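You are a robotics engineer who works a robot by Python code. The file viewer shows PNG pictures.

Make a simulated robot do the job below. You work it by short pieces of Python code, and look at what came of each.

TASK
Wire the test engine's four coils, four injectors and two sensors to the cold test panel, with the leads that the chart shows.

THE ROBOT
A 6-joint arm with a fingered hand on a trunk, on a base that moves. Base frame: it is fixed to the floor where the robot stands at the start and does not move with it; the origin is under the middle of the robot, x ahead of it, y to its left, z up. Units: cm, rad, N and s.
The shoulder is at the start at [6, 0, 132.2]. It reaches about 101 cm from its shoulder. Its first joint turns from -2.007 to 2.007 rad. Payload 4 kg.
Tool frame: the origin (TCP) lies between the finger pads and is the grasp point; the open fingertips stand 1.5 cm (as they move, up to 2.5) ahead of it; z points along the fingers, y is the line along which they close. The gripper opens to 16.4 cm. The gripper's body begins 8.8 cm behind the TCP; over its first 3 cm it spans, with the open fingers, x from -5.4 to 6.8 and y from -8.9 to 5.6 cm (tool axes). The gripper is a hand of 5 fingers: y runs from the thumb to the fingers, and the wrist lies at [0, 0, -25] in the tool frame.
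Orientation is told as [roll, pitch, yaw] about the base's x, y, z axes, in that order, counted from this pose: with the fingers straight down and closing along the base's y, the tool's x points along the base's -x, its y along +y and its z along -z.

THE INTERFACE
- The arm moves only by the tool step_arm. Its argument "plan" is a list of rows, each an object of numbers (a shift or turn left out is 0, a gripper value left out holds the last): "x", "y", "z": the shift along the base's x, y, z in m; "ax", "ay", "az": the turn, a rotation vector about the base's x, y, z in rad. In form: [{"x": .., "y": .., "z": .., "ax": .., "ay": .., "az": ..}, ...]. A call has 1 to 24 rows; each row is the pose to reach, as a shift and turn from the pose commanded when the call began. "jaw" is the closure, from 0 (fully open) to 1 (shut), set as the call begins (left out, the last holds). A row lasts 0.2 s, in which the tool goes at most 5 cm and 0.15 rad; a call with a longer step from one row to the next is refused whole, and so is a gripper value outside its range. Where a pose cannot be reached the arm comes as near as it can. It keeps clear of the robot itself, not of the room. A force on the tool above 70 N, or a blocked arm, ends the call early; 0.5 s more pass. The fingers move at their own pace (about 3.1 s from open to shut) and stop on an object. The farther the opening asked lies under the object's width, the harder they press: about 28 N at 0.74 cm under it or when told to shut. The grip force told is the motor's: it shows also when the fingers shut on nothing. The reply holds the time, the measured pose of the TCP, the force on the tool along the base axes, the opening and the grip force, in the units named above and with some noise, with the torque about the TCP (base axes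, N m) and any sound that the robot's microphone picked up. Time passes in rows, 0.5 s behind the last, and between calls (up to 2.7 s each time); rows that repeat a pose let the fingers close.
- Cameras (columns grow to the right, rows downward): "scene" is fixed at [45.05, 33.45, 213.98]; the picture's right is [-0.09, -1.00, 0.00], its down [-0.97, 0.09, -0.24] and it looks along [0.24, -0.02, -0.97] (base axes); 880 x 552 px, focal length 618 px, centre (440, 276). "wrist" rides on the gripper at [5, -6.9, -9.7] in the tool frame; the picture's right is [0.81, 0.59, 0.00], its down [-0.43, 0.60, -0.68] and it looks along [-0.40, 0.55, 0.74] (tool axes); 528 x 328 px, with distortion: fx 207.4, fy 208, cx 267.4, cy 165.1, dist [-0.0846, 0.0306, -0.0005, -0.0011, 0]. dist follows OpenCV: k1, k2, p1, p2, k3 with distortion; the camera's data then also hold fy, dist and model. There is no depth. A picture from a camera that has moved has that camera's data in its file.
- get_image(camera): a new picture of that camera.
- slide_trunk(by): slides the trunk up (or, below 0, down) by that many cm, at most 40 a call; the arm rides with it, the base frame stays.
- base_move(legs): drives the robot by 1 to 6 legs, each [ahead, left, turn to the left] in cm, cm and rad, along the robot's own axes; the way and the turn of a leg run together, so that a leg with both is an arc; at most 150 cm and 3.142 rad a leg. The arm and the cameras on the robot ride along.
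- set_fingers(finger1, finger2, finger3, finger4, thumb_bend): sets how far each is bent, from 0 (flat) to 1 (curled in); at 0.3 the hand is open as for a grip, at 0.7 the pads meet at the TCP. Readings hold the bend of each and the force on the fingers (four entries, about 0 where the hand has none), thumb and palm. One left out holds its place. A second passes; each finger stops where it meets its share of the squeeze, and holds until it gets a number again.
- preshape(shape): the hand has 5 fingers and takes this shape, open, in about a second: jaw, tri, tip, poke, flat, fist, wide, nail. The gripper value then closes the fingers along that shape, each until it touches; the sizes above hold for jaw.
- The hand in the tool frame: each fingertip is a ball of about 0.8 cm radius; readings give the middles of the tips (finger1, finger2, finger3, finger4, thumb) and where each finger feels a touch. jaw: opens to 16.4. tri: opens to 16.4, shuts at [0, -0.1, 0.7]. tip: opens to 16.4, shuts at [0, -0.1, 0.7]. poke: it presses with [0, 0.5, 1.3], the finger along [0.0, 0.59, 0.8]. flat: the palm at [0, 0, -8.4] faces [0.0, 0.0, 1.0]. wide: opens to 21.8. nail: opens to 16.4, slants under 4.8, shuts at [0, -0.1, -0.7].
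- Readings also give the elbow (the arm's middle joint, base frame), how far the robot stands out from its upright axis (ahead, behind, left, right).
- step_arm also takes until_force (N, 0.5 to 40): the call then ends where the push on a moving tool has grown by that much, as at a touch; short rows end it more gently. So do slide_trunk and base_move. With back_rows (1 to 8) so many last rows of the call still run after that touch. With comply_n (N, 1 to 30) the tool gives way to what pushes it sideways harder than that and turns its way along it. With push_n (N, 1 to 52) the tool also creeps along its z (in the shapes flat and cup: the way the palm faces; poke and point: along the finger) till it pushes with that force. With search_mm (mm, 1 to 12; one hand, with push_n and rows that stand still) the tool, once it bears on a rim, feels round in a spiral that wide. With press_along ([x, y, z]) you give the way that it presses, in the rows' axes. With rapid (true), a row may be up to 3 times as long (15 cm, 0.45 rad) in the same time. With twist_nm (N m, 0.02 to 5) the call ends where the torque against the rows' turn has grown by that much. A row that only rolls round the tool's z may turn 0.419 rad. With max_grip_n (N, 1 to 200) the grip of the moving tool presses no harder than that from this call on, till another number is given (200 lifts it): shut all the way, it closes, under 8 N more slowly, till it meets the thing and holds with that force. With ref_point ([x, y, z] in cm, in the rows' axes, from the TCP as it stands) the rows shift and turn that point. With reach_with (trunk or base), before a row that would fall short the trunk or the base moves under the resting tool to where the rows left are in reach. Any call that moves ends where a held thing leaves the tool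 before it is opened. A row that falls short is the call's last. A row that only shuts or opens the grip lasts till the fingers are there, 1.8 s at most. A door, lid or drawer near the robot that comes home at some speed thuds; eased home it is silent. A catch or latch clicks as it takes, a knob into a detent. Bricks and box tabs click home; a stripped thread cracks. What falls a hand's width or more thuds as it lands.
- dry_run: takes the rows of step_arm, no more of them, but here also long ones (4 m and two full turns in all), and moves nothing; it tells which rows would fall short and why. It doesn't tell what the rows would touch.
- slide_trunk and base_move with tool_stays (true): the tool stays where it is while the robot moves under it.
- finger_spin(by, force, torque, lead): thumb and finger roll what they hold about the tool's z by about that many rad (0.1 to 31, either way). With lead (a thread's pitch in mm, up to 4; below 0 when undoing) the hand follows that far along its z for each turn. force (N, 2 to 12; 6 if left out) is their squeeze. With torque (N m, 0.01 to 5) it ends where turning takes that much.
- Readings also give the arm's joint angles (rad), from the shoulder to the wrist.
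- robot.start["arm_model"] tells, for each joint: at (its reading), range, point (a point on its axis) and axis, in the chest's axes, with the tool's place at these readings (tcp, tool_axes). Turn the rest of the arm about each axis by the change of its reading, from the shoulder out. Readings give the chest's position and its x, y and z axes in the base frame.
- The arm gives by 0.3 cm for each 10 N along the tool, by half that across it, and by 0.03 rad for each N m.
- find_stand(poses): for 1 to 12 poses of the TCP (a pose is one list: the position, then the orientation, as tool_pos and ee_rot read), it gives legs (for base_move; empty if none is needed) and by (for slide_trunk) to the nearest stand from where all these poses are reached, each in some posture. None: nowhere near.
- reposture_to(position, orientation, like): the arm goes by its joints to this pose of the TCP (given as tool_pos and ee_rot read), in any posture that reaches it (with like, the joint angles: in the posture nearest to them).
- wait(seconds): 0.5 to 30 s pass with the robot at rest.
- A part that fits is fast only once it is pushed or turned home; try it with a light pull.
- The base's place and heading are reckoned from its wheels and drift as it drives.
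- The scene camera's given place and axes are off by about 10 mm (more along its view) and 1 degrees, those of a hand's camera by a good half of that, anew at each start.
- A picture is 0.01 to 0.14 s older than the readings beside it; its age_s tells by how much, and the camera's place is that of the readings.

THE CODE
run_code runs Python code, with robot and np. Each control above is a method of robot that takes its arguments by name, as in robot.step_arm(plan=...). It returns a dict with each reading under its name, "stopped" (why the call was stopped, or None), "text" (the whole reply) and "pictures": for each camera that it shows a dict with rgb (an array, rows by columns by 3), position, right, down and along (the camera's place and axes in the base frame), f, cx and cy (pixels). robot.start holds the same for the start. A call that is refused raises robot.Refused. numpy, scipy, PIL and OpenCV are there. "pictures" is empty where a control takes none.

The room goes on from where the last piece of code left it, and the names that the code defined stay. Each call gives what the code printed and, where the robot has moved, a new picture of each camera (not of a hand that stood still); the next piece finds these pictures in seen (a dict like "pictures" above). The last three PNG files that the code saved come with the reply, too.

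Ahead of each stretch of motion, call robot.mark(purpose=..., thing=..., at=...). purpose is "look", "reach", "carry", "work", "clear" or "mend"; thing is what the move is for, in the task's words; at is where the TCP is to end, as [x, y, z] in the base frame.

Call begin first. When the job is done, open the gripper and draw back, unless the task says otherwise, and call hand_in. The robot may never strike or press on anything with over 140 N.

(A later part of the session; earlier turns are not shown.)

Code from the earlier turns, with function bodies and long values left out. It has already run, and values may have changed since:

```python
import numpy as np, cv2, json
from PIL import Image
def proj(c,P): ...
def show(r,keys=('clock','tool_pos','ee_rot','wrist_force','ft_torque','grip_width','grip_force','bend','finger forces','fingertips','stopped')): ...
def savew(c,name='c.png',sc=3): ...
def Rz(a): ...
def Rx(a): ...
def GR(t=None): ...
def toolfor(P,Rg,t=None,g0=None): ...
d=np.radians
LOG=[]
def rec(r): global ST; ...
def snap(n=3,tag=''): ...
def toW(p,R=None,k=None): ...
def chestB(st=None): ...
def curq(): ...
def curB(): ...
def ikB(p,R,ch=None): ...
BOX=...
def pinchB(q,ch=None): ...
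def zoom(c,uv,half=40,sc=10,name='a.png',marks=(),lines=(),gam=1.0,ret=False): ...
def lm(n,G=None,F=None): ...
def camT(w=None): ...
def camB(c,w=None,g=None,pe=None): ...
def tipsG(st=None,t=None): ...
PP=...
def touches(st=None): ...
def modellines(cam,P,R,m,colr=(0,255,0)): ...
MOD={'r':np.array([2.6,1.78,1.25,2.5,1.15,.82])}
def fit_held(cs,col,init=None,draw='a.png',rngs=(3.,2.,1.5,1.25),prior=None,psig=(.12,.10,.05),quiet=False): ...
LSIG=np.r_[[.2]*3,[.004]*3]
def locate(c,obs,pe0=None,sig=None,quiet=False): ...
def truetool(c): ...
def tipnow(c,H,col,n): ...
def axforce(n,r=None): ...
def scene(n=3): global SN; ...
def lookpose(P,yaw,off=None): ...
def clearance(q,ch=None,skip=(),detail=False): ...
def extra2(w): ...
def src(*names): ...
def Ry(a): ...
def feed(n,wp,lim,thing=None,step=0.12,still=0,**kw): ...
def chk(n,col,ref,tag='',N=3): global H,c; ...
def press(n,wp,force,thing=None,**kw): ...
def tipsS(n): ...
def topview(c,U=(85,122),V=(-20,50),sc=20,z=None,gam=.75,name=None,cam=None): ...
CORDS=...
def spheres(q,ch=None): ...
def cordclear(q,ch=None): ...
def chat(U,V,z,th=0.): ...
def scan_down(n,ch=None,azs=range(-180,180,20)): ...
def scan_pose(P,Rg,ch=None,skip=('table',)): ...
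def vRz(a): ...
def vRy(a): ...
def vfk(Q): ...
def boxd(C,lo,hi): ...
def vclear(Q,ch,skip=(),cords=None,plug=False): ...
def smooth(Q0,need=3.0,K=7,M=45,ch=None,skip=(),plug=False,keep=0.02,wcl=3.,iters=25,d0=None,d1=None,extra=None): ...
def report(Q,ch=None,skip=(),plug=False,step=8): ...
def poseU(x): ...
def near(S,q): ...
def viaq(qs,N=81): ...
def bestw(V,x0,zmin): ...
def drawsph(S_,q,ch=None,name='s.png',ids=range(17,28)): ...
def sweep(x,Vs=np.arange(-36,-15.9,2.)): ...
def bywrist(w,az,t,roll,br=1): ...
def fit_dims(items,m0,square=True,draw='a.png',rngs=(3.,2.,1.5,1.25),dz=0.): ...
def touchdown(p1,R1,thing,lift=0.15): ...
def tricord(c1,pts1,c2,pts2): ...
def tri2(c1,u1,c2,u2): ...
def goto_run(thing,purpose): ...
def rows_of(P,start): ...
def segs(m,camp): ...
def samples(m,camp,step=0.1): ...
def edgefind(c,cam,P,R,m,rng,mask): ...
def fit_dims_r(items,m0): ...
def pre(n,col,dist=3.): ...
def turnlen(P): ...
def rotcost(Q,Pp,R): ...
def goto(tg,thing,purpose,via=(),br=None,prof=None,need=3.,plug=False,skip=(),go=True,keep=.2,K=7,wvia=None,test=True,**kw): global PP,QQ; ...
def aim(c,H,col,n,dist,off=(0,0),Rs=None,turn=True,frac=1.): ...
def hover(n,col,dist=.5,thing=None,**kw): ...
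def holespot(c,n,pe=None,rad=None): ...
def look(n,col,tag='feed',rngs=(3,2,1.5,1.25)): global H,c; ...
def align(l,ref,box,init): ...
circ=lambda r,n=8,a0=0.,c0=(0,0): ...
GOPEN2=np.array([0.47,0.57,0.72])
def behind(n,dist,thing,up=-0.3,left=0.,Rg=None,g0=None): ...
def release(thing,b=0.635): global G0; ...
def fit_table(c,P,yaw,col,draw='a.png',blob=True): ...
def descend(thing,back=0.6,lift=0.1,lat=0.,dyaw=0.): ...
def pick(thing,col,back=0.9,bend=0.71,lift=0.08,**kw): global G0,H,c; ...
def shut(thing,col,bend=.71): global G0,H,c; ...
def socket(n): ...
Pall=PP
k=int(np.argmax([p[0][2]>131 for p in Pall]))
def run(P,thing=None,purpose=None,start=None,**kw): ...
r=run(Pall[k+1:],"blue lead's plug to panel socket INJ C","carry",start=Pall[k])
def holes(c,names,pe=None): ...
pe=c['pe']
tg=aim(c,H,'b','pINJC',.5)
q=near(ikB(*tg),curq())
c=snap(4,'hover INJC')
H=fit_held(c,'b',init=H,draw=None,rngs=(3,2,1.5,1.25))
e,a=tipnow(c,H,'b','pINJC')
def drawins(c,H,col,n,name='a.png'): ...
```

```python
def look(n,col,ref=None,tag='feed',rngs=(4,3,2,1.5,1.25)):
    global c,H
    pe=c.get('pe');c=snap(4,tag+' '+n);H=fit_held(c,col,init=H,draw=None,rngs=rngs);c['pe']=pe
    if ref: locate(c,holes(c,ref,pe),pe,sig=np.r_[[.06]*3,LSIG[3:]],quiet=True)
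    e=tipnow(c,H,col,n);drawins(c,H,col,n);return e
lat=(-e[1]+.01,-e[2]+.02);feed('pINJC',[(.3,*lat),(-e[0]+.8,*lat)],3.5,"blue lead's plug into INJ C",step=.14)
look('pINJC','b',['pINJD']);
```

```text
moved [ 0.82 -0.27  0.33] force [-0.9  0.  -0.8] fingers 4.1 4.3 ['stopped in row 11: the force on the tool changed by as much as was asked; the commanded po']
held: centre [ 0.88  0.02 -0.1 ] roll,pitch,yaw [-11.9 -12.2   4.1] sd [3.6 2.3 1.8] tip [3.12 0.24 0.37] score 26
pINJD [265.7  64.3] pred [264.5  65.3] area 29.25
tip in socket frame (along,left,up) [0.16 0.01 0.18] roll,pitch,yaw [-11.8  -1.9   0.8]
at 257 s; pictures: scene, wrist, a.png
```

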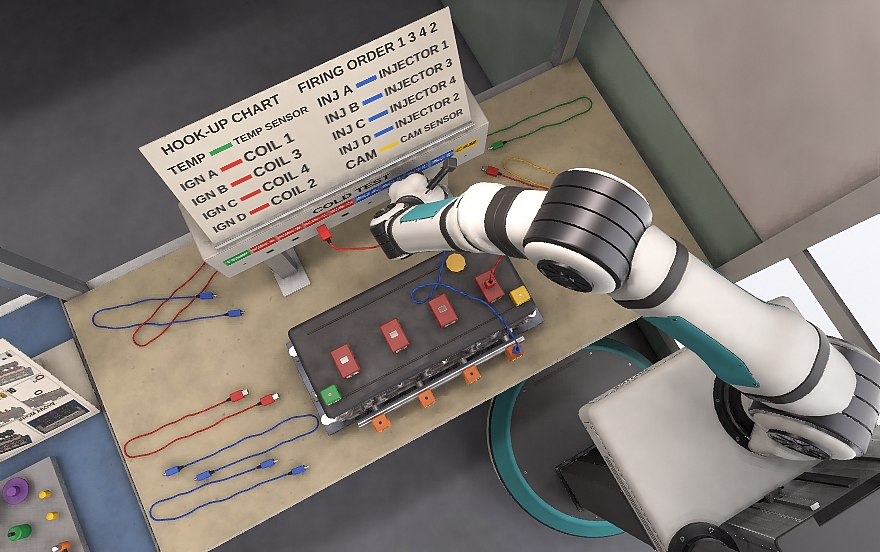

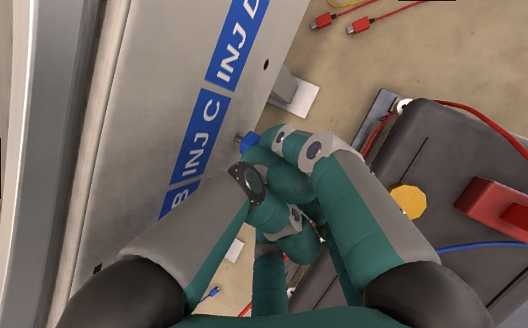

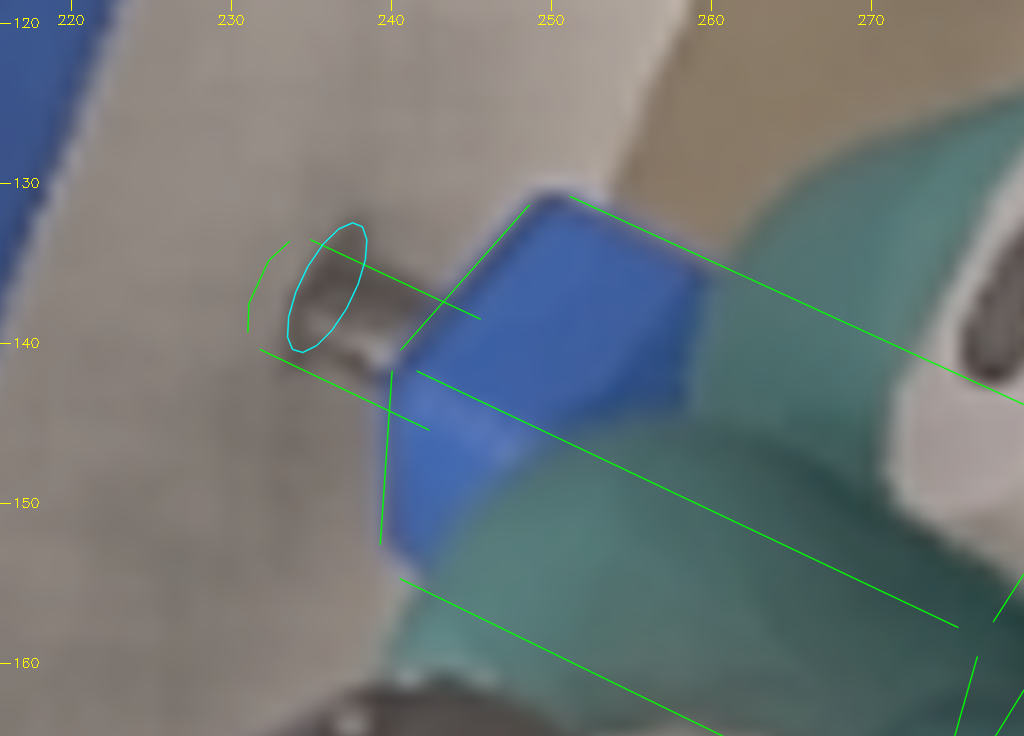

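```python
def drive(n,thing,dist=1.0,r=.14,bias=(0,.1),rows=8,lim=9):
    wp=[(dist*min(1,(k+1.6)/rows),bias[0]*(k+1)/rows+r*np.sin(np.pi*(k+1)/rows)**.5*np.cos(k*1.25),bias[1]*(k+1)/rows+r*np.sin(np.pi*(k+1)/rows)**.5*np.sin(k*1.25)) for k in range(rows-1)]+[(dist,*bias)]
    return feed(n,wp,lim,thing,step=1.)
def peek(n,tag,ref=None):
    global c
    pe=c.get('pe');c=snap(3,tag+' '+n);c['pe']=pe
    if ref: locate(c,holes(c,ref,pe),pe,sig=np.r_[[.08]*3,LSIG[3:]],quiet=True)
    uv=proj(camB(c,pe=c['pe']),lm(n));zoom(c,uv+[22,10],(44,30),11,'a.png',gam=.65,marks=[uv])
drive('pINJC',"blue lead's plug into INJ C");peek('pINJC','drive',['pINJD'])
```

```text
moved [1.28 0.23 0.32] force [-2.6  1.3 -0.1] fingers 3.4 3.5 []
pINJD [280.8  69. ] pred [283.9  68. ] area 24.625
at 259 s; pictures: scene, wrist, a.png
```

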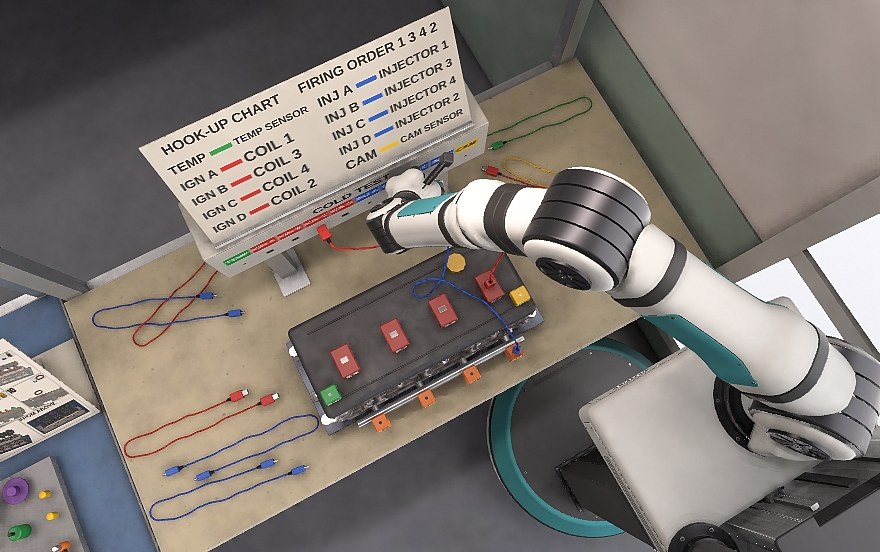

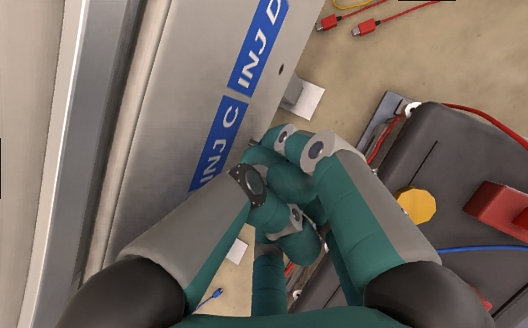

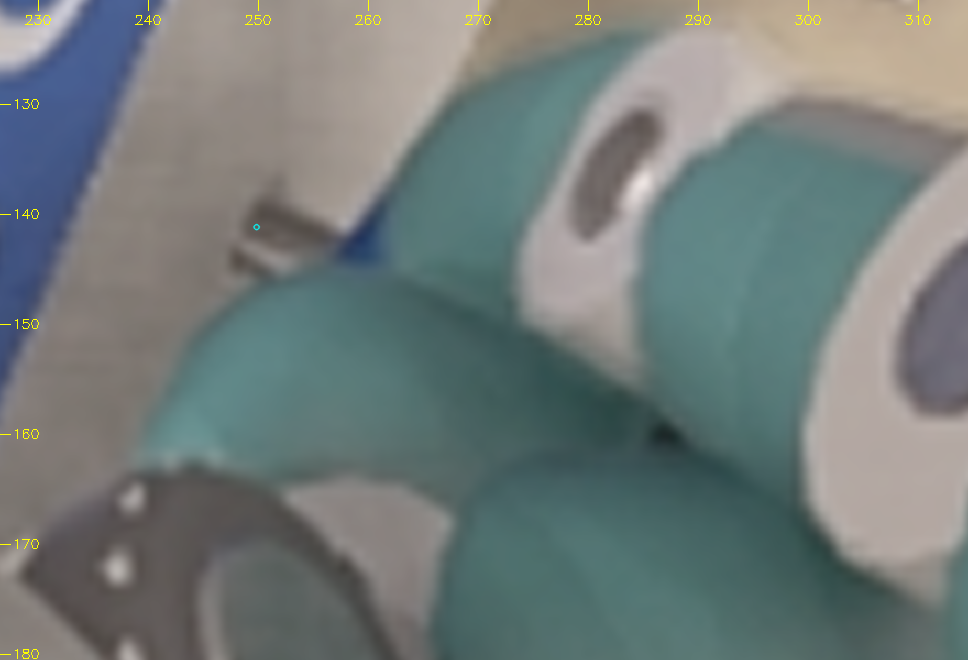

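```python
r=rec(robot.set_fingers(finger1=0.75,finger3=0.70));show(r,('bend','finger forces'));tipsS('pINJC');print(axforce('pINJC').round(1));peek('pINJC','firm',['pINJD'])
print(vclear(curq(),chestB())[0].round(1)[[0,4,8,10,11,14,15,23]])
```

```text
bend [0.73, 0.81, 0.61, 0.92, 1.0]
finger forces [0.0, 0.0, 3.3, 2.2, 0.0, 0.0]
>> mean force: [-2.81, -1.06, -0.08]
>> touch: [-, -, [-0.9, 1.38, 1.08], [-3.94, -2.0, -3.48], -]
tips f1,f3,f2 (along,left,up) [[-1.75, -0.99, 1.32], [-1.82, 1.17, -0.01], [-1.59, -0.75, 2.83]]
[-2.4  0.7 -0.9]
pINJD [281.  69.] pred [281.1  69.1] area 24.1875
[1.6 1.3 1.  1.1 3.1 2.  0.5 5.7]
at 260 s; pictures: scene, wrist, a.png
```

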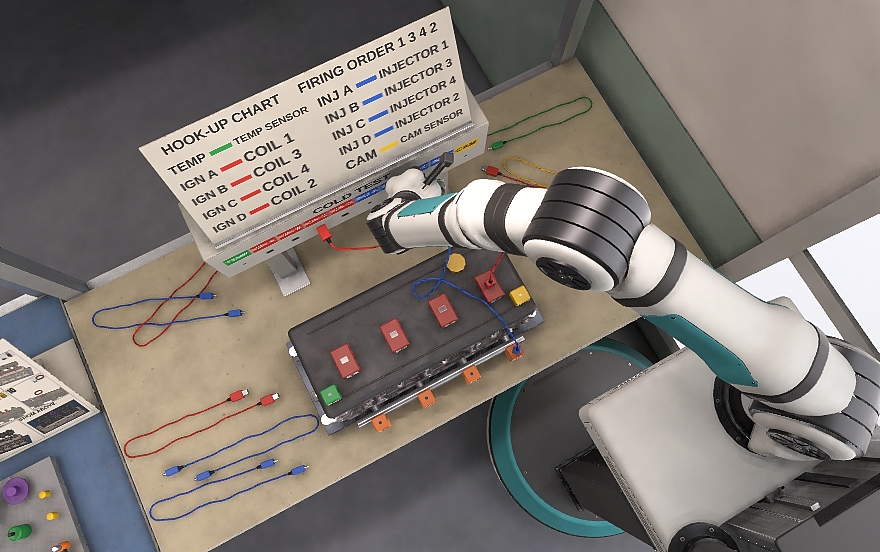

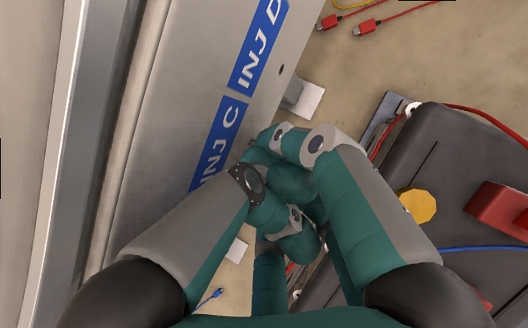

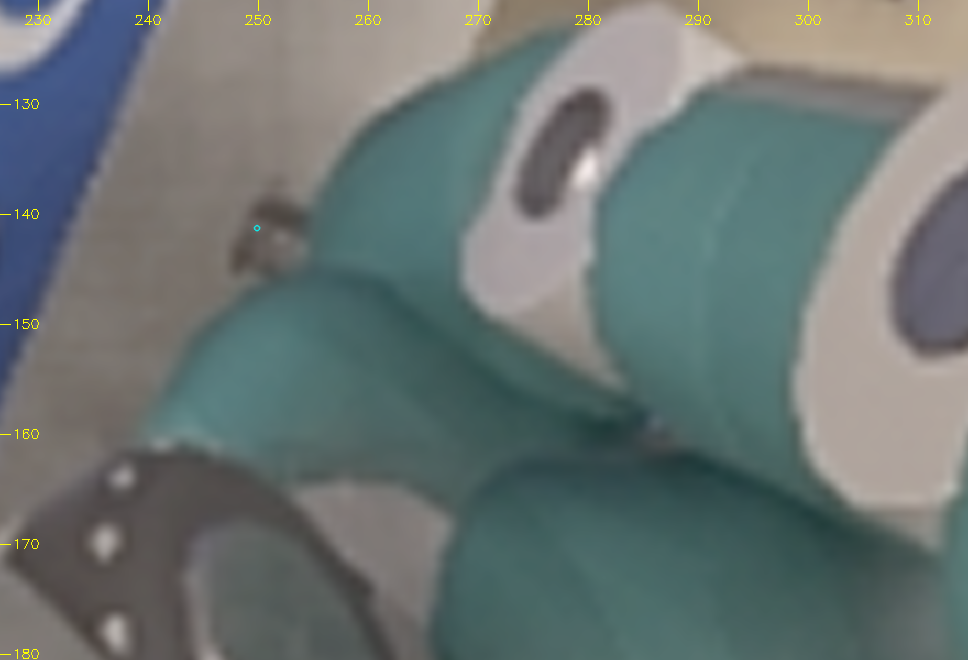

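```python
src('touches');Gr=GR();S_,Rs=socket('pINJC')
for l in LOG[-6:]:
    st=l['st'];T=np.array(st['fingertips']);tl=[x for x in st['text'].split('\n') if x.startswith('touch')];print(l['tag'],st['bend'],st['finger forces'],tl)
    p,R=truetool(l);tc=touches(st)
    for k in(0,2):
        s='   f%d centre %s'%(k+1,(Rs.T@(p+R@T[k]-S_)).round(2))
        if tc is not None and tc[k] is not None: s+=' touch %s n %s'%((Rs.T@(p+R@np.array(tc[k])-S_)).round(2),(Rs.T@R@(np.array(tc[k])-T[k])).round(2))
        print(s)
Image.fromarray(np.vstack([zoom(l,(270,150),(45,24),11,None,ret=True,gam=.5) for l in LOG[-2:]])).save('a.png')
```

```text
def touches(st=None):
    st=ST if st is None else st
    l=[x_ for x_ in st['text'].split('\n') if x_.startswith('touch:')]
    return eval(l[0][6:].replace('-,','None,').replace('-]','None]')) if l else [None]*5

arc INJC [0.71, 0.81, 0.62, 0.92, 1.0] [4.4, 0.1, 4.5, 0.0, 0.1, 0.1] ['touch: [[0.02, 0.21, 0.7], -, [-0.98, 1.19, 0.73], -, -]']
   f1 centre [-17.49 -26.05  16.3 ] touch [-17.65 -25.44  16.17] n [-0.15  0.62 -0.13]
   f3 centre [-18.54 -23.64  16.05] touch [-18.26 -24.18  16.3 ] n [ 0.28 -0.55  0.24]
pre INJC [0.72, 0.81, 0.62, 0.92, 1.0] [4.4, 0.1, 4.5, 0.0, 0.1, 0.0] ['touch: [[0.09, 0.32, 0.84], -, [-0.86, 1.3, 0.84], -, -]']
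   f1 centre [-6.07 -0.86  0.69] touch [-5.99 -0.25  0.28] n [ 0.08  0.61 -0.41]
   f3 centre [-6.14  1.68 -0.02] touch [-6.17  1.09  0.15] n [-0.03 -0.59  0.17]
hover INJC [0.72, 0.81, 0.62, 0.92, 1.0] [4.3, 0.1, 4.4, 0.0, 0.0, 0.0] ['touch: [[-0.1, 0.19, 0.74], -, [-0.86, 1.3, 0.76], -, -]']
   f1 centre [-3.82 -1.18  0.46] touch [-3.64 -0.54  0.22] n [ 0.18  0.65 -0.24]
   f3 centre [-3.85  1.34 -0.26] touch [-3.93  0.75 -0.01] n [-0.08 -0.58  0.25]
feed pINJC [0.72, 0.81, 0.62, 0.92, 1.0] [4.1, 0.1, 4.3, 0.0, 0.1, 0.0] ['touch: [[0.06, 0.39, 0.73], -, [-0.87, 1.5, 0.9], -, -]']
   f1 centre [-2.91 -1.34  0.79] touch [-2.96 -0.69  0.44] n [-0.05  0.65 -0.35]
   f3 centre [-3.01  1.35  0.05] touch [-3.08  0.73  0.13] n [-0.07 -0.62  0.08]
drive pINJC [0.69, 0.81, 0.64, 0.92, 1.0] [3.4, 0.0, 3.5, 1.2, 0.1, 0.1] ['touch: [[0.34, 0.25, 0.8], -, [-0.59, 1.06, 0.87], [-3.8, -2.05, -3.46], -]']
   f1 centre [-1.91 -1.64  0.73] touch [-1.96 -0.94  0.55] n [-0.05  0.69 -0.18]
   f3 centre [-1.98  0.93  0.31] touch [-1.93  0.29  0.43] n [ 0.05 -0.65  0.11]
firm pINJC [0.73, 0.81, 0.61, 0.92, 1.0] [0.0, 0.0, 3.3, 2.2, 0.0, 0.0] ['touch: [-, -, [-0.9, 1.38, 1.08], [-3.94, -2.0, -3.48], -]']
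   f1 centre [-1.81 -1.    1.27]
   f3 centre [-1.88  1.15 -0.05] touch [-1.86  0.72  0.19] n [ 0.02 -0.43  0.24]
at 260 s; pictures: a.png
```

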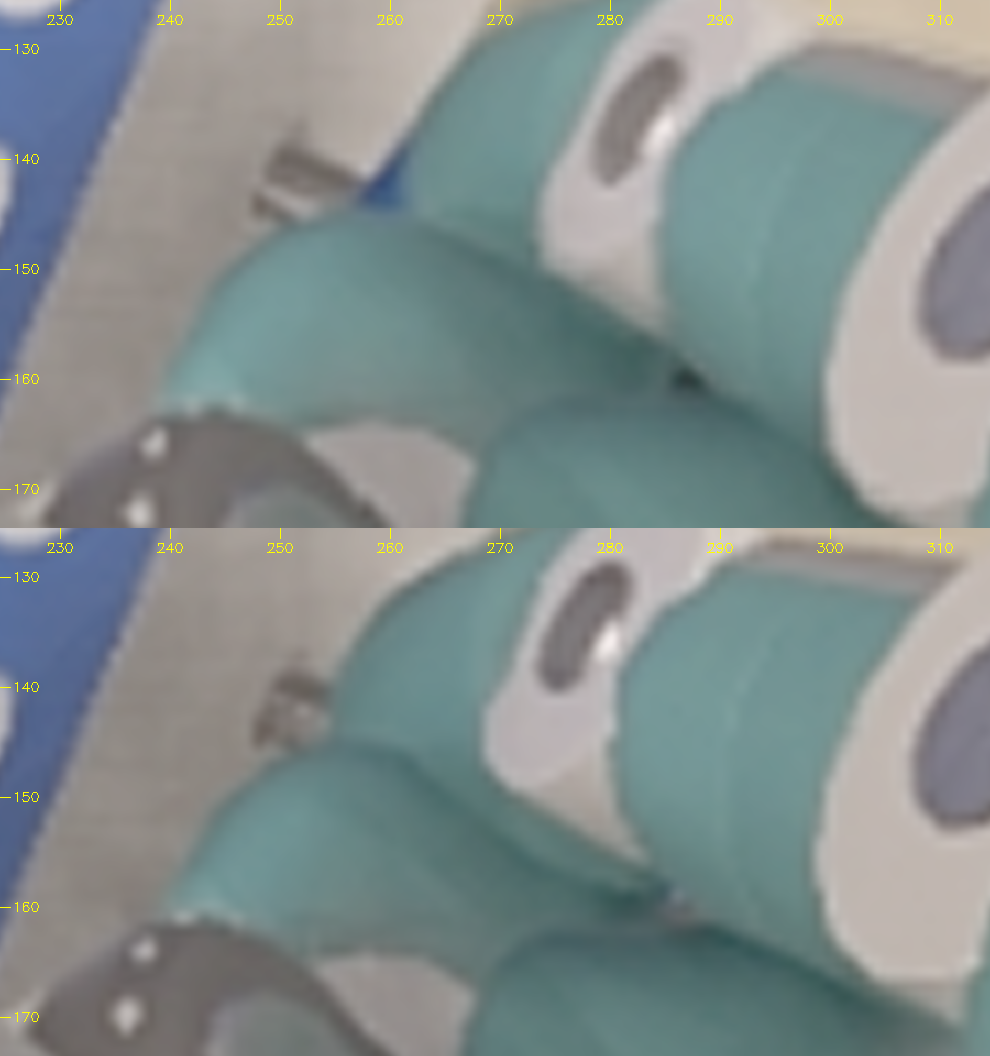

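```python
robot.mark(purpose="mend",thing="blue lead's plug, slipped in the pinch",at=[float(v) for v in toW(curB()[0]-[1.6,0,0])])
feed('pINJC',[(-.35,0,-.1),(-.9,0,-.2),(-2.0,0,-.2)],6,step=.25);show(ST,('bend','finger forces'));tipsS('pINJC')
pe=c['pe'];c=snap(3,'out INJC');c['pe']=pe;zoom(c,(262,145),(45,30),12,'a.png',gam=.6)
```

```text
moved [-0.31 -0.12 -0.24] force [-0.8  1.   0. ] fingers 4.2 3.1 ['stopped in row 3: the held thing left the tool; the commanded pose is now the measured one']
bend [0.73, 0.81, 0.6, 0.92, 1.0]
finger forces [4.2, 0.0, 3.1, 0.0, 0.0, 0.1]
>> touch: [[0.17, 0.16, 0.6], -, [-0.77, 1.25, 1.18], -, -]
>> joints allow a turn about the tool's z of: [0.873, -5.061]
>> stopped in row 3: the held thing left the tool; the commanded pose is now the measured one
tips f1,f3,f2 (along,left,up) [[-2.18, -1.28, 1.05], [-2.07, 1.01, -0.26], [-1.92, -1.04, 2.64]]
at 261 s; pictures: scene, wrist, a.png
```

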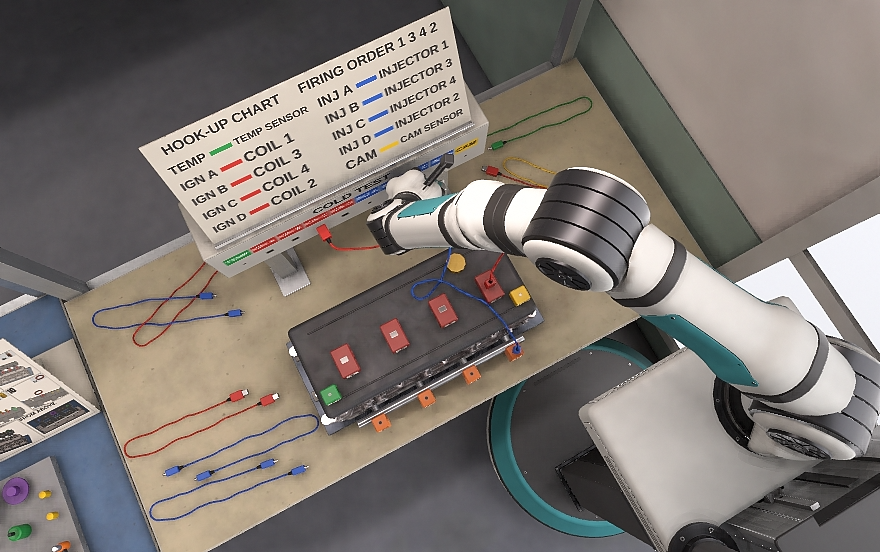

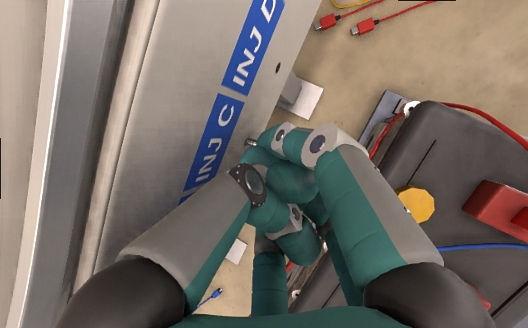

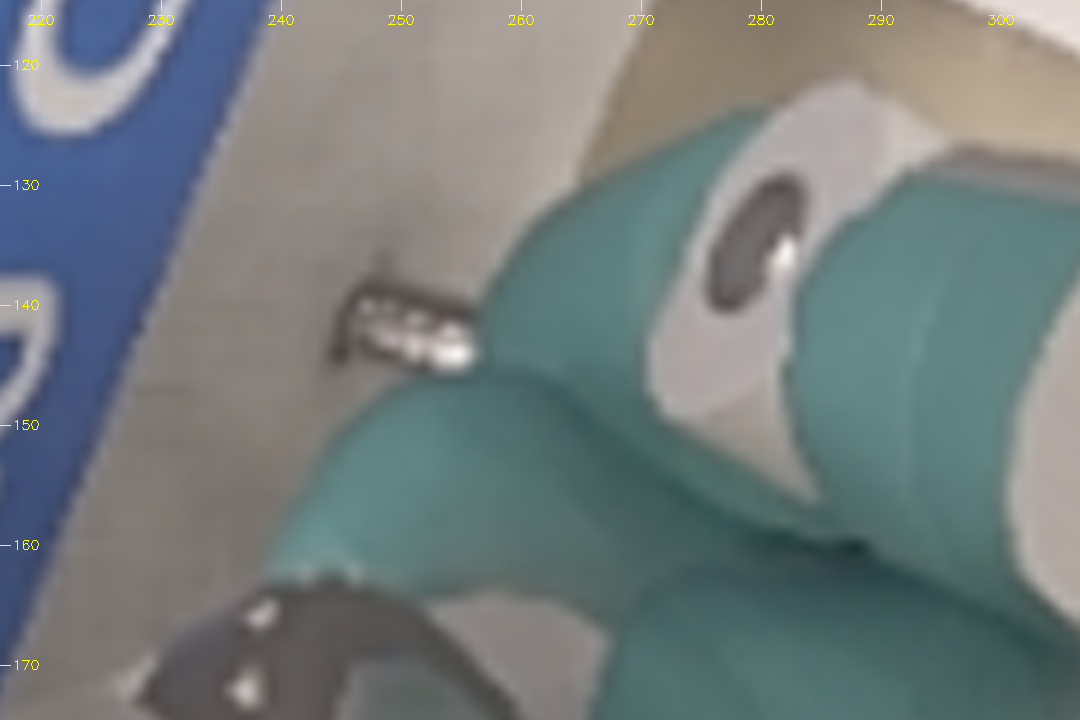

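```python
G0=np.array(tipsG()[0]);print(G0,tipsG()[1][[0,2]].round(2));scene();topview(SN,U=(56,100),V=(-22,36),sc=22,z=94,name='s.png')
pm=pinchB(curq())
for yw,ro in[(25,0),(25,15),(10,15),(0,0),(40,15)]:
    tg=toolfor((81,10,96.0),Rz(d(yw))@Rx(d(ro)),d(27))
    print(yw,ro,[(q.round(2).tolist(),vclear(q,chestB(),plug=True)[0].min().round(1)) for q in ikB(*tg)],'| regrasp',[q[3:].round(2).tolist() for q in ikB(*toolfor((81,10,94.3),Rz(d(yw))))])
print(curq().round(2))
```

```text
[-0.42  0.75  0.75] [[-0.08 -1.15  0.64]
 [ 0.08  1.15 -0.64]]
25 0 [([-0.72, 1.09, 1.84, -2.64, 0.28, 0.41], np.float64(0.5)), ([-0.72, 1.09, 1.84, 0.5, -0.28, -2.73], np.float64(0.5))] | regrasp [[-2.77, 0.56, 0.58], [0.37, -0.56, -2.57]]
25 15 [([-0.59, 1.11, 1.87, 2.71, 0.38, 1.3], np.float64(0.8)), ([-0.59, 1.11, 1.87, -0.43, -0.38, -1.84], np.float64(0.8))] | regrasp [[-2.77, 0.56, 0.58], [0.37, -0.56, -2.57]]
10 15 [([-0.66, 1.1, 1.89, -3.09, 0.38, 1.15], np.float64(0.8)), ([-0.66, 1.1, 1.89, 0.05, -0.38, -1.99], np.float64(0.8))] | regrasp [[-2.34, 0.55, 0.47], [0.8, -0.55, -2.67]]
0 0 [([-0.81, 1.11, 1.77, -1.77, 0.35, 0.04], np.float64(1.4)), ([-0.81, 1.11, 1.77, 1.37, -0.35, -3.11], np.float64(1.4))] | regrasp [[-2.04, 0.55, 0.37], [1.1, -0.55, -2.77]]
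40 15 [([-0.52, 1.12, 1.81, 2.21, 0.39, 1.49], np.float64(0.8)), ([-0.52, 1.12, 1.81, -0.93, -0.39, -1.65], np.float64(0.8))] | regrasp [[3.1, 0.56, 0.63], [-0.04, -0.56, -2.51]]
[-0.58  1.05  1.56  2.   -0.72  2.15]
at 261 s; pictures: s.png
```

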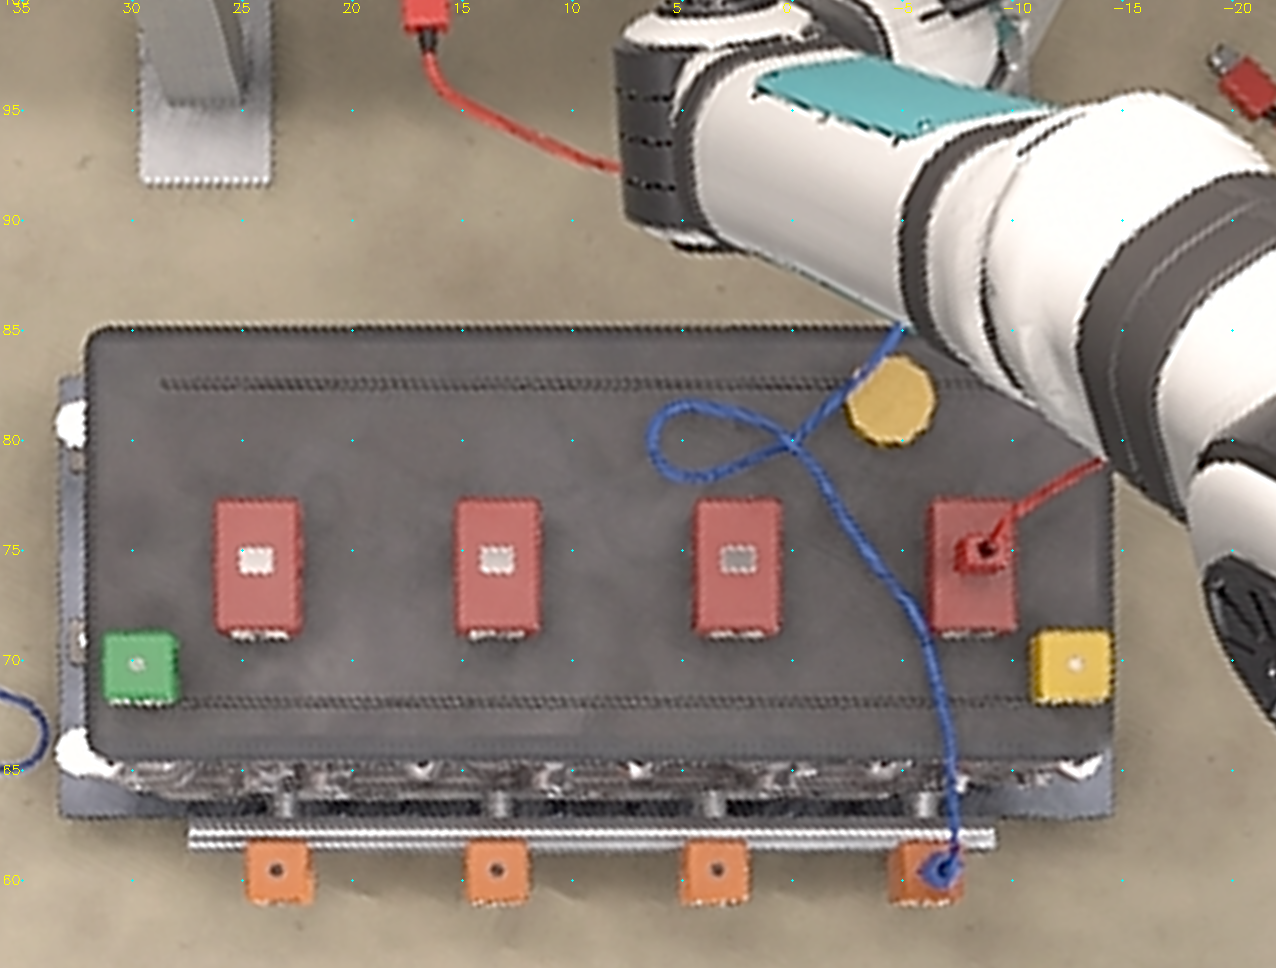

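```python
CORDS['B4']=np.array([[60.9,-7.9,85.2],[61,-8,91],[63,-7.5,95],[68,-7,95.5]])
tg=toolfor((81,19.3,95.6),Rz(d(72))@Rx(d(17)),d(27));print([q.round(2) for q in ikB(*tg)])
goto(tg,"blue lead's plug, to the engine's top for a new grip","mend",via=[pm+[-3,0,.3],(87,5,106),(82,16,100)],br=0,prof=[(.12,.01),(.85,.95)],plug=True,vmax=2.5,wmax=.09,go=False,need=2.5)
```

```text
[array([-0.58,  1.28,  1.38,  1.15,  0.56,  2.16]), array([-0.58,  1.28,  1.38, -1.99, -0.56, -0.99])]
min clear -0.62 at 0 (sphere 27), margin 0.69, min|j6| 0.00, rows 12
[95, -4, 105]:-0.6 [92, -4, 106]:0.8 [90, -1, 106]:3.5 [88, 3, 106]:5.5 [86, 7, 105]:4.1 [84, 11, 104]:4.1 [83, 15, 101]:3.7 [82, 17, 98]:1.5 [81, 19, 96]:-0.5
[-0.58  1.05  1.56  2.   -0.72  2.15] -> [-0.58  1.28  1.38  1.15  0.56  2.16] turn [1.5, 1.5]
18 rows; every row is in reach
at 261 s; pictures: scene, wrist
```

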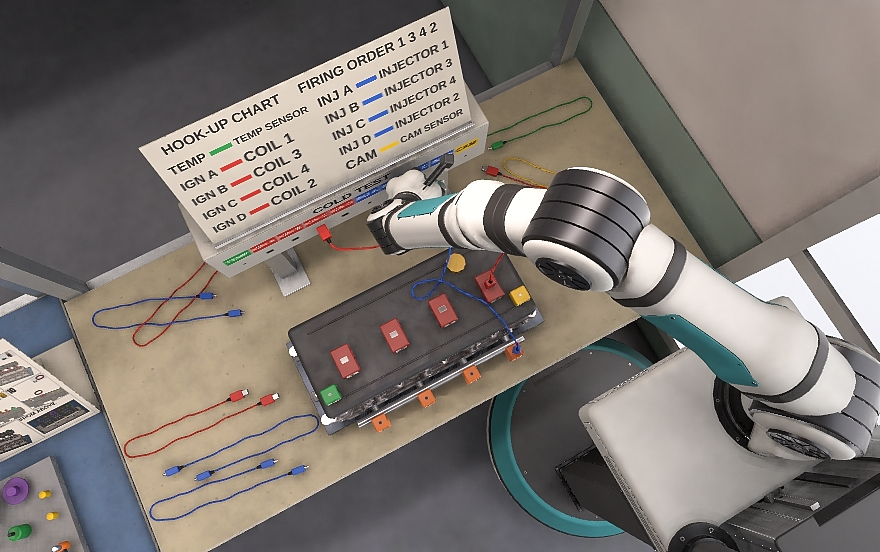

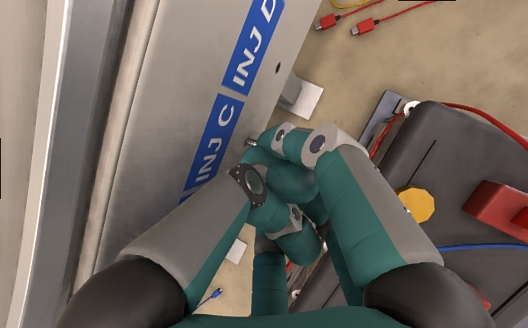

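```python
def who(q,plug=False,n=3,ch=None):
    ch=chestB() if ch is None else ch;out=[]
    for k in list(BOX)+list(CORDS):
        cl=vclear(q,ch,[x for x in list(BOX)+list(CORDS) if x!=k],plug=plug)[0];out.append((round(float(cl.min()),1),k,int(cl.argmin())))
    return sorted(out)[:n]
print(who(QQ[-1],True))
for P_,yw,ro in[((81.3,20,95.6),72,17),((81.3,20,95.6),80,12),((81.3,20.5,95.6),66,12),((81.5,21,95.6),60,12)]:
    q=ikB(*toolfor(P_,Rz(d(yw))@Rx(d(ro)),d(27)))[0];q2=ikB(*toolfor(np.array(P_)-[0,0,1.3]-Rz(d(yw))[:,0],Rz(d(yw)),g0=GOPEN2))[0];print(P_,yw,ro,who(q),'|',q2[3:].round(2),who(q2))
```

```text
[(-0.5, 'R1', 23), (0.3, 'engine', 0), (2.7, 'coil1', 4)]
(81.3, 20, 95.6) 72 17 [(-0.5, 'R1', 23), (0.3, 'engine', 0), (2.4, 'coil1', 4)] | [2.23 0.44 1.  ] [(0.0, 'engine', 0), (1.0, 'coil2', 12), (2.0, 'R1', 23)]
(81.3, 20, 95.6) 80 12 [(-1.6, 'R1', 23), (0.5, 'engine', 0), (2.5, 'coil1', 4)] | [1.95 0.46 1.13] [(0.0, 'engine', 0), (0.4, 'coil2', 6), (1.0, 'R1', 23)]
(81.3, 20.5, 95.6) 66 12 [(-0.4, 'R1', 23), (0.5, 'engine', 0), (1.8, 'coil1', 5)] | [2.44 0.42 0.92] [(0.0, 'engine', 4), (0.4, 'coil2', 12), (1.4, 'coil1', 4)]
(81.5, 21, 95.6) 60 12 [(-0.0, 'R1', 23), (0.5, 'engine', 0), (1.3, 'coil1', 5)] | [2.65 0.4  0.84] [(0.0, 'coil2', 12), (0.0, 'engine', 0), (0.7, 'coil1', 5)]
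at 261 s; pictures: none, as the robot has not moved
```

```python
tg=toolfor((80.7,19.8,95.9),Rz(d(70))@Rx(d(3)),d(29));print(who(ikB(*tg)[0],True))
goto(tg,"blue lead's plug, to the engine's top for a new grip","mend",via=[pm+[-3,0,.3],(86,5,106),(81,15,100)],br=0,prof=[(.12,.01),(.85,.95)],plug=True,vmax=2.5,wmax=.09,need=2.5)
show(ST,('bend','finger forces'));c=snap(3,'top BB');scene();topview(SN,U=(56,100),V=(-22,36),sc=18,z=94,name='s.png');zoom(c,(262,145),(45,30),10,'a.png',gam=.6)
```

```text
[(1.3, 'engine', 0), (1.7, 'R1', 23), (2.1, 'coil1', 4)]
min clear -0.62 at 0 (sphere 27), margin 0.70, min|j6| 0.00, rows 11
[95, -4, 105]:-0.6 [92, -4, 106]:0.8 [90, -1, 106]:3.7 [87, 3, 106]:5.8 [85, 7, 105]:5.0 [83, 11, 104]:5.0 [81, 14, 101]:3.1 [81, 17, 98]:2.6 [81, 20, 96]:1.3
[-0.58  1.05  1.56  2.   -0.72  2.15] -> [-0.67  1.19  1.57  1.7   0.29  1.6 ] turn [1.39, 1.38]
17 rows; every row is in reach
!! stopped stopped in row 3: the held thing left the tool; the commanded pose is now the measured one err 28.98
at [-0.58  1.03  1.6   1.99 -0.68  2.15] off [ 13.59 -23.69   9.7 ] fingers 4.2 2.8 []
bend [0.73, 0.81, 0.6, 0.92, 1.0]
finger forces [4.2, 0.0, 2.8, 0.0, 0.0, 0.0]
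>> touch: [[0.17, 0.11, 0.45], -, [-0.78, 1.31, 1.35], -, -]
>> joints allow a turn about the tool's z of: [0.873, -5.061]
>> stopped in row 3: the held thing left the tool; the commanded pose is now the measured one
at 262 s; pictures: scene, wrist, s.png, a.png
```

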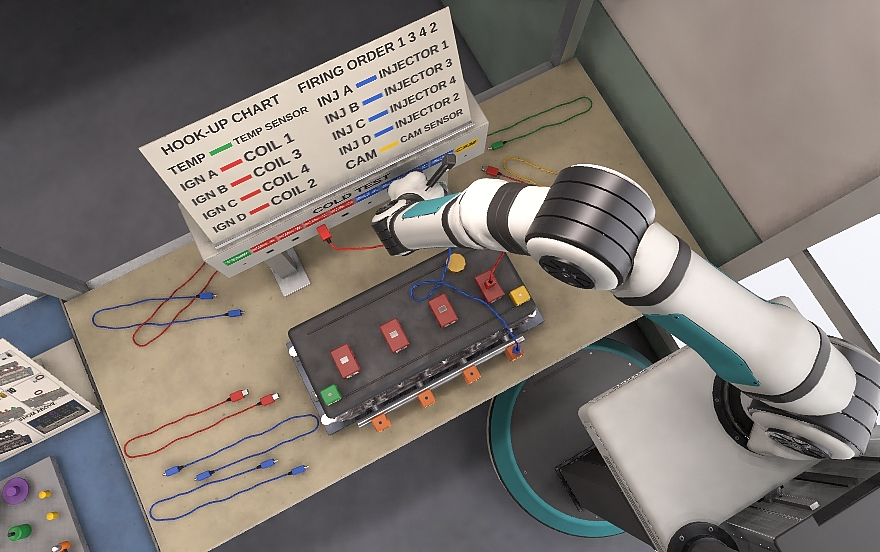

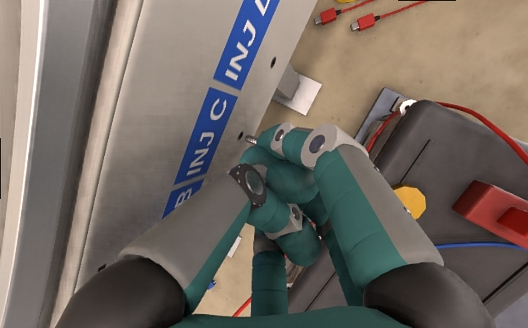

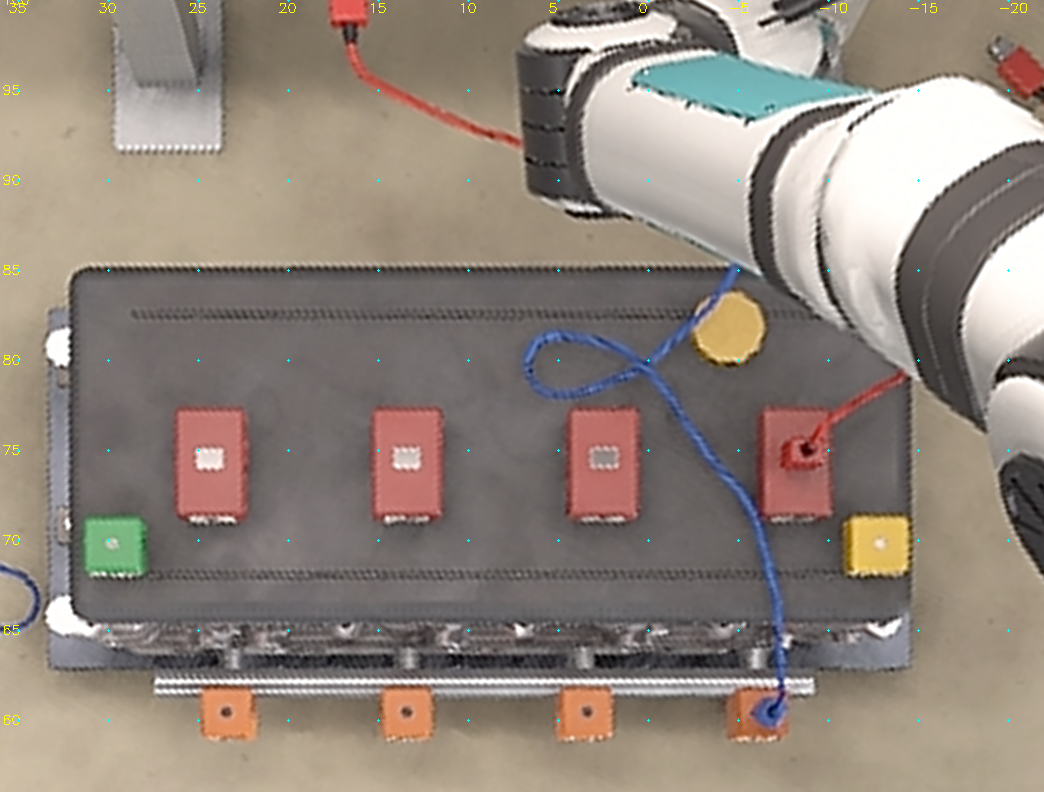

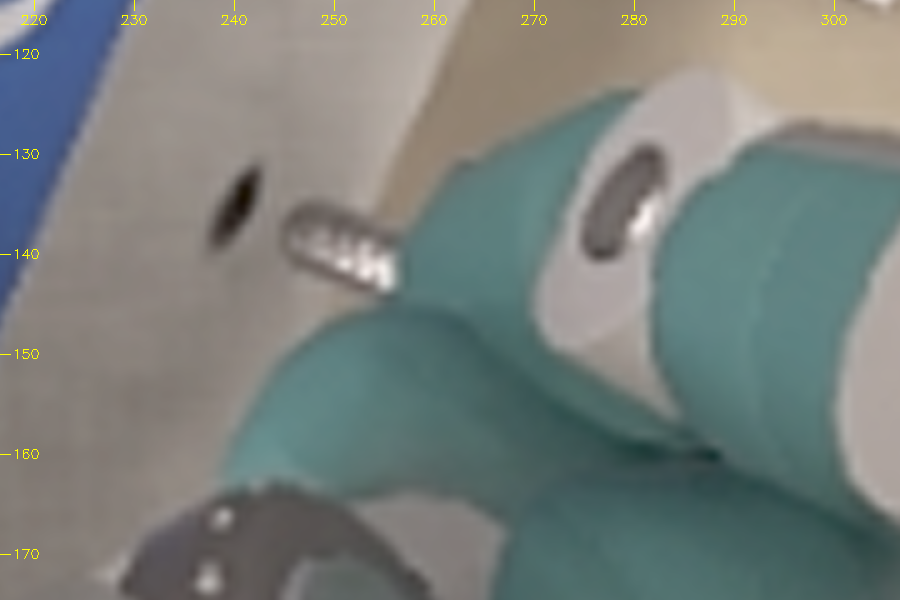

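```python
import inspect
c=snap(); SN=scene()
from PIL import Image
Image.fromarray(c['rgb']).resize((1056,656),Image.LANCZOS).save('w.png')
Image.fromarray(SN['rgb']).save('s.png')
print(curq())
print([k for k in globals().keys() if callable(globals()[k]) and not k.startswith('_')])
```

```text
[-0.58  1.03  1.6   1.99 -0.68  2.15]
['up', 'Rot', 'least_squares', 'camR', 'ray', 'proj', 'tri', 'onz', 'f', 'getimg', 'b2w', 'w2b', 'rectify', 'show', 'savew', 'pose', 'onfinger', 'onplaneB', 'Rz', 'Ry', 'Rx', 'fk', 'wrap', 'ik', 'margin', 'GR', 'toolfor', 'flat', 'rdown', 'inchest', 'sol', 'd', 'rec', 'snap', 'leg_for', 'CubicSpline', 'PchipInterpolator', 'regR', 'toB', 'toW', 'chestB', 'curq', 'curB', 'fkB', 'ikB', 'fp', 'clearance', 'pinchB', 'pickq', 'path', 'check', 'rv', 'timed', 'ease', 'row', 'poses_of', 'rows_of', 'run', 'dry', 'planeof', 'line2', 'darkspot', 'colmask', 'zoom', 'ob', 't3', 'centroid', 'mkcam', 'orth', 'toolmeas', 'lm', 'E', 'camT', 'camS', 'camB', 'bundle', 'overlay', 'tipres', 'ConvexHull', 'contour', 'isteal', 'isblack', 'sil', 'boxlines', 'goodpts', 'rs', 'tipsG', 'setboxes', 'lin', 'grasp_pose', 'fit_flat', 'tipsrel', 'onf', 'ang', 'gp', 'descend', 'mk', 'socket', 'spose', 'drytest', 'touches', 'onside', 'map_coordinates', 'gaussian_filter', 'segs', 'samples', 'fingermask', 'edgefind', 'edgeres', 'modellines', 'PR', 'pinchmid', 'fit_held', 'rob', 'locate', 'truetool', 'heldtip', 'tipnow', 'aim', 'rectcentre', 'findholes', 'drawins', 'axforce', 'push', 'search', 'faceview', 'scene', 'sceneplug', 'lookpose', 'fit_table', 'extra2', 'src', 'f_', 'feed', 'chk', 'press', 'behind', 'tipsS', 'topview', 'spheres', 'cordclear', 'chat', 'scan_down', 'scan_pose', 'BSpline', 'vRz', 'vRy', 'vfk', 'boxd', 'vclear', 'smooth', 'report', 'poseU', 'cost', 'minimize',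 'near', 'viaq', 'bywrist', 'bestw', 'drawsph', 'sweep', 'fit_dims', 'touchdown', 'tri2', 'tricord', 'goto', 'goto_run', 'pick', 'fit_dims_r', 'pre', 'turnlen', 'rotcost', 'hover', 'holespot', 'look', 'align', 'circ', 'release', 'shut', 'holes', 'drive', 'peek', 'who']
at 262 s; pictures: w.png, s.png
```

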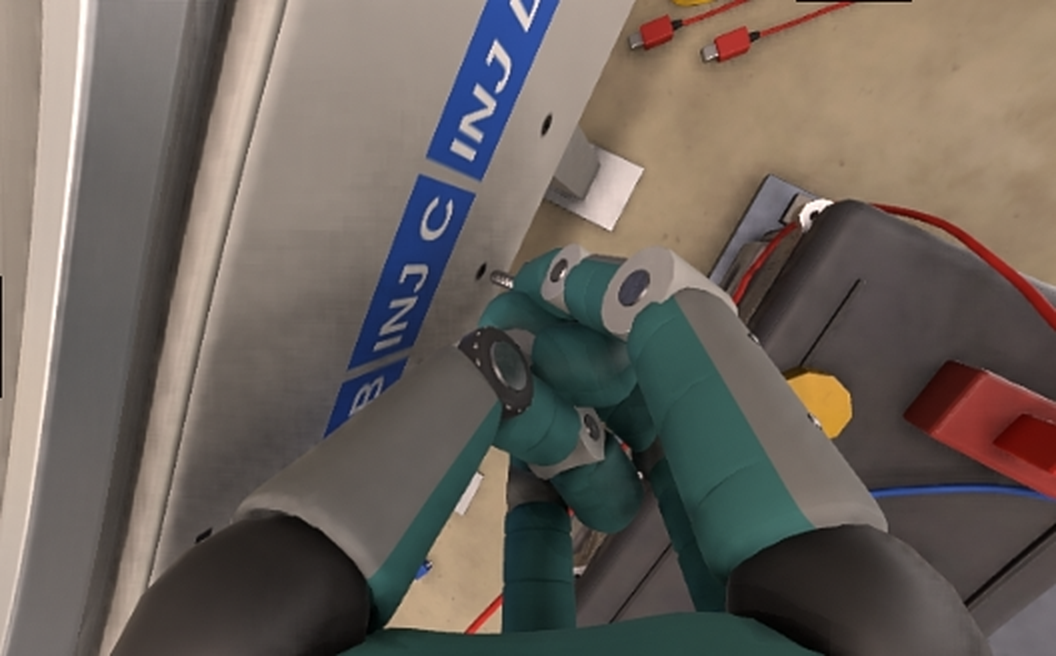

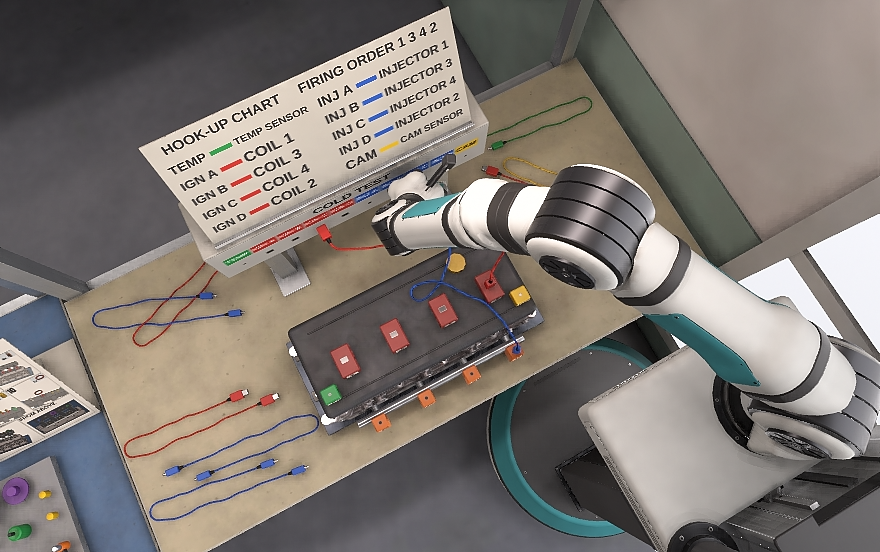

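```python
print([(i-len(LOG),l['tag'],l['st']['clock'],l['st']['bend'][0],l['st']['bend'][2],l['st']['finger forces'][0],l['st']['finger forces'][2]) for i,l in enumerate(LOG)][-10:])
ims=[zoom(l,(265,145),(45,36),6,None,gam=.7,ret=True) for l in LOG[-6:]]
Image.fromarray(np.vstack([np.hstack(ims[:3]),np.hstack(ims[3:])])).save('a.png')
```

```text
[(-10, "held blue lead's second plug", 244.1, 0.7, 0.64, 5.4, 7.5), (-9, 'arc INJC', 247.5, 0.71, 0.62, 4.4, 4.5), (-8, 'pre INJC', 251.6, 0.72, 0.62, 4.4, 4.5), (-7, 'hover INJC', 253.9, 0.72, 0.62, 4.3, 4.4), (-6, 'feed pINJC', 256.7, 0.72, 0.62, 4.1, 4.3), (-5, 'drive pINJC', 258.8, 0.69, 0.64, 3.4, 3.5), (-4, 'firm pINJC', 260.1, 0.73, 0.61, 0.0, 3.3), (-3, 'out INJC', 261.3, 0.73, 0.6, 4.2, 3.1), (-2, 'top BB', 262.2, 0.73, 0.6, 4.2, 2.8), (-1, '', 262.2, 0.73, 0.6, 4.2, 2.8)]
at 262 s; pictures: a.png
```

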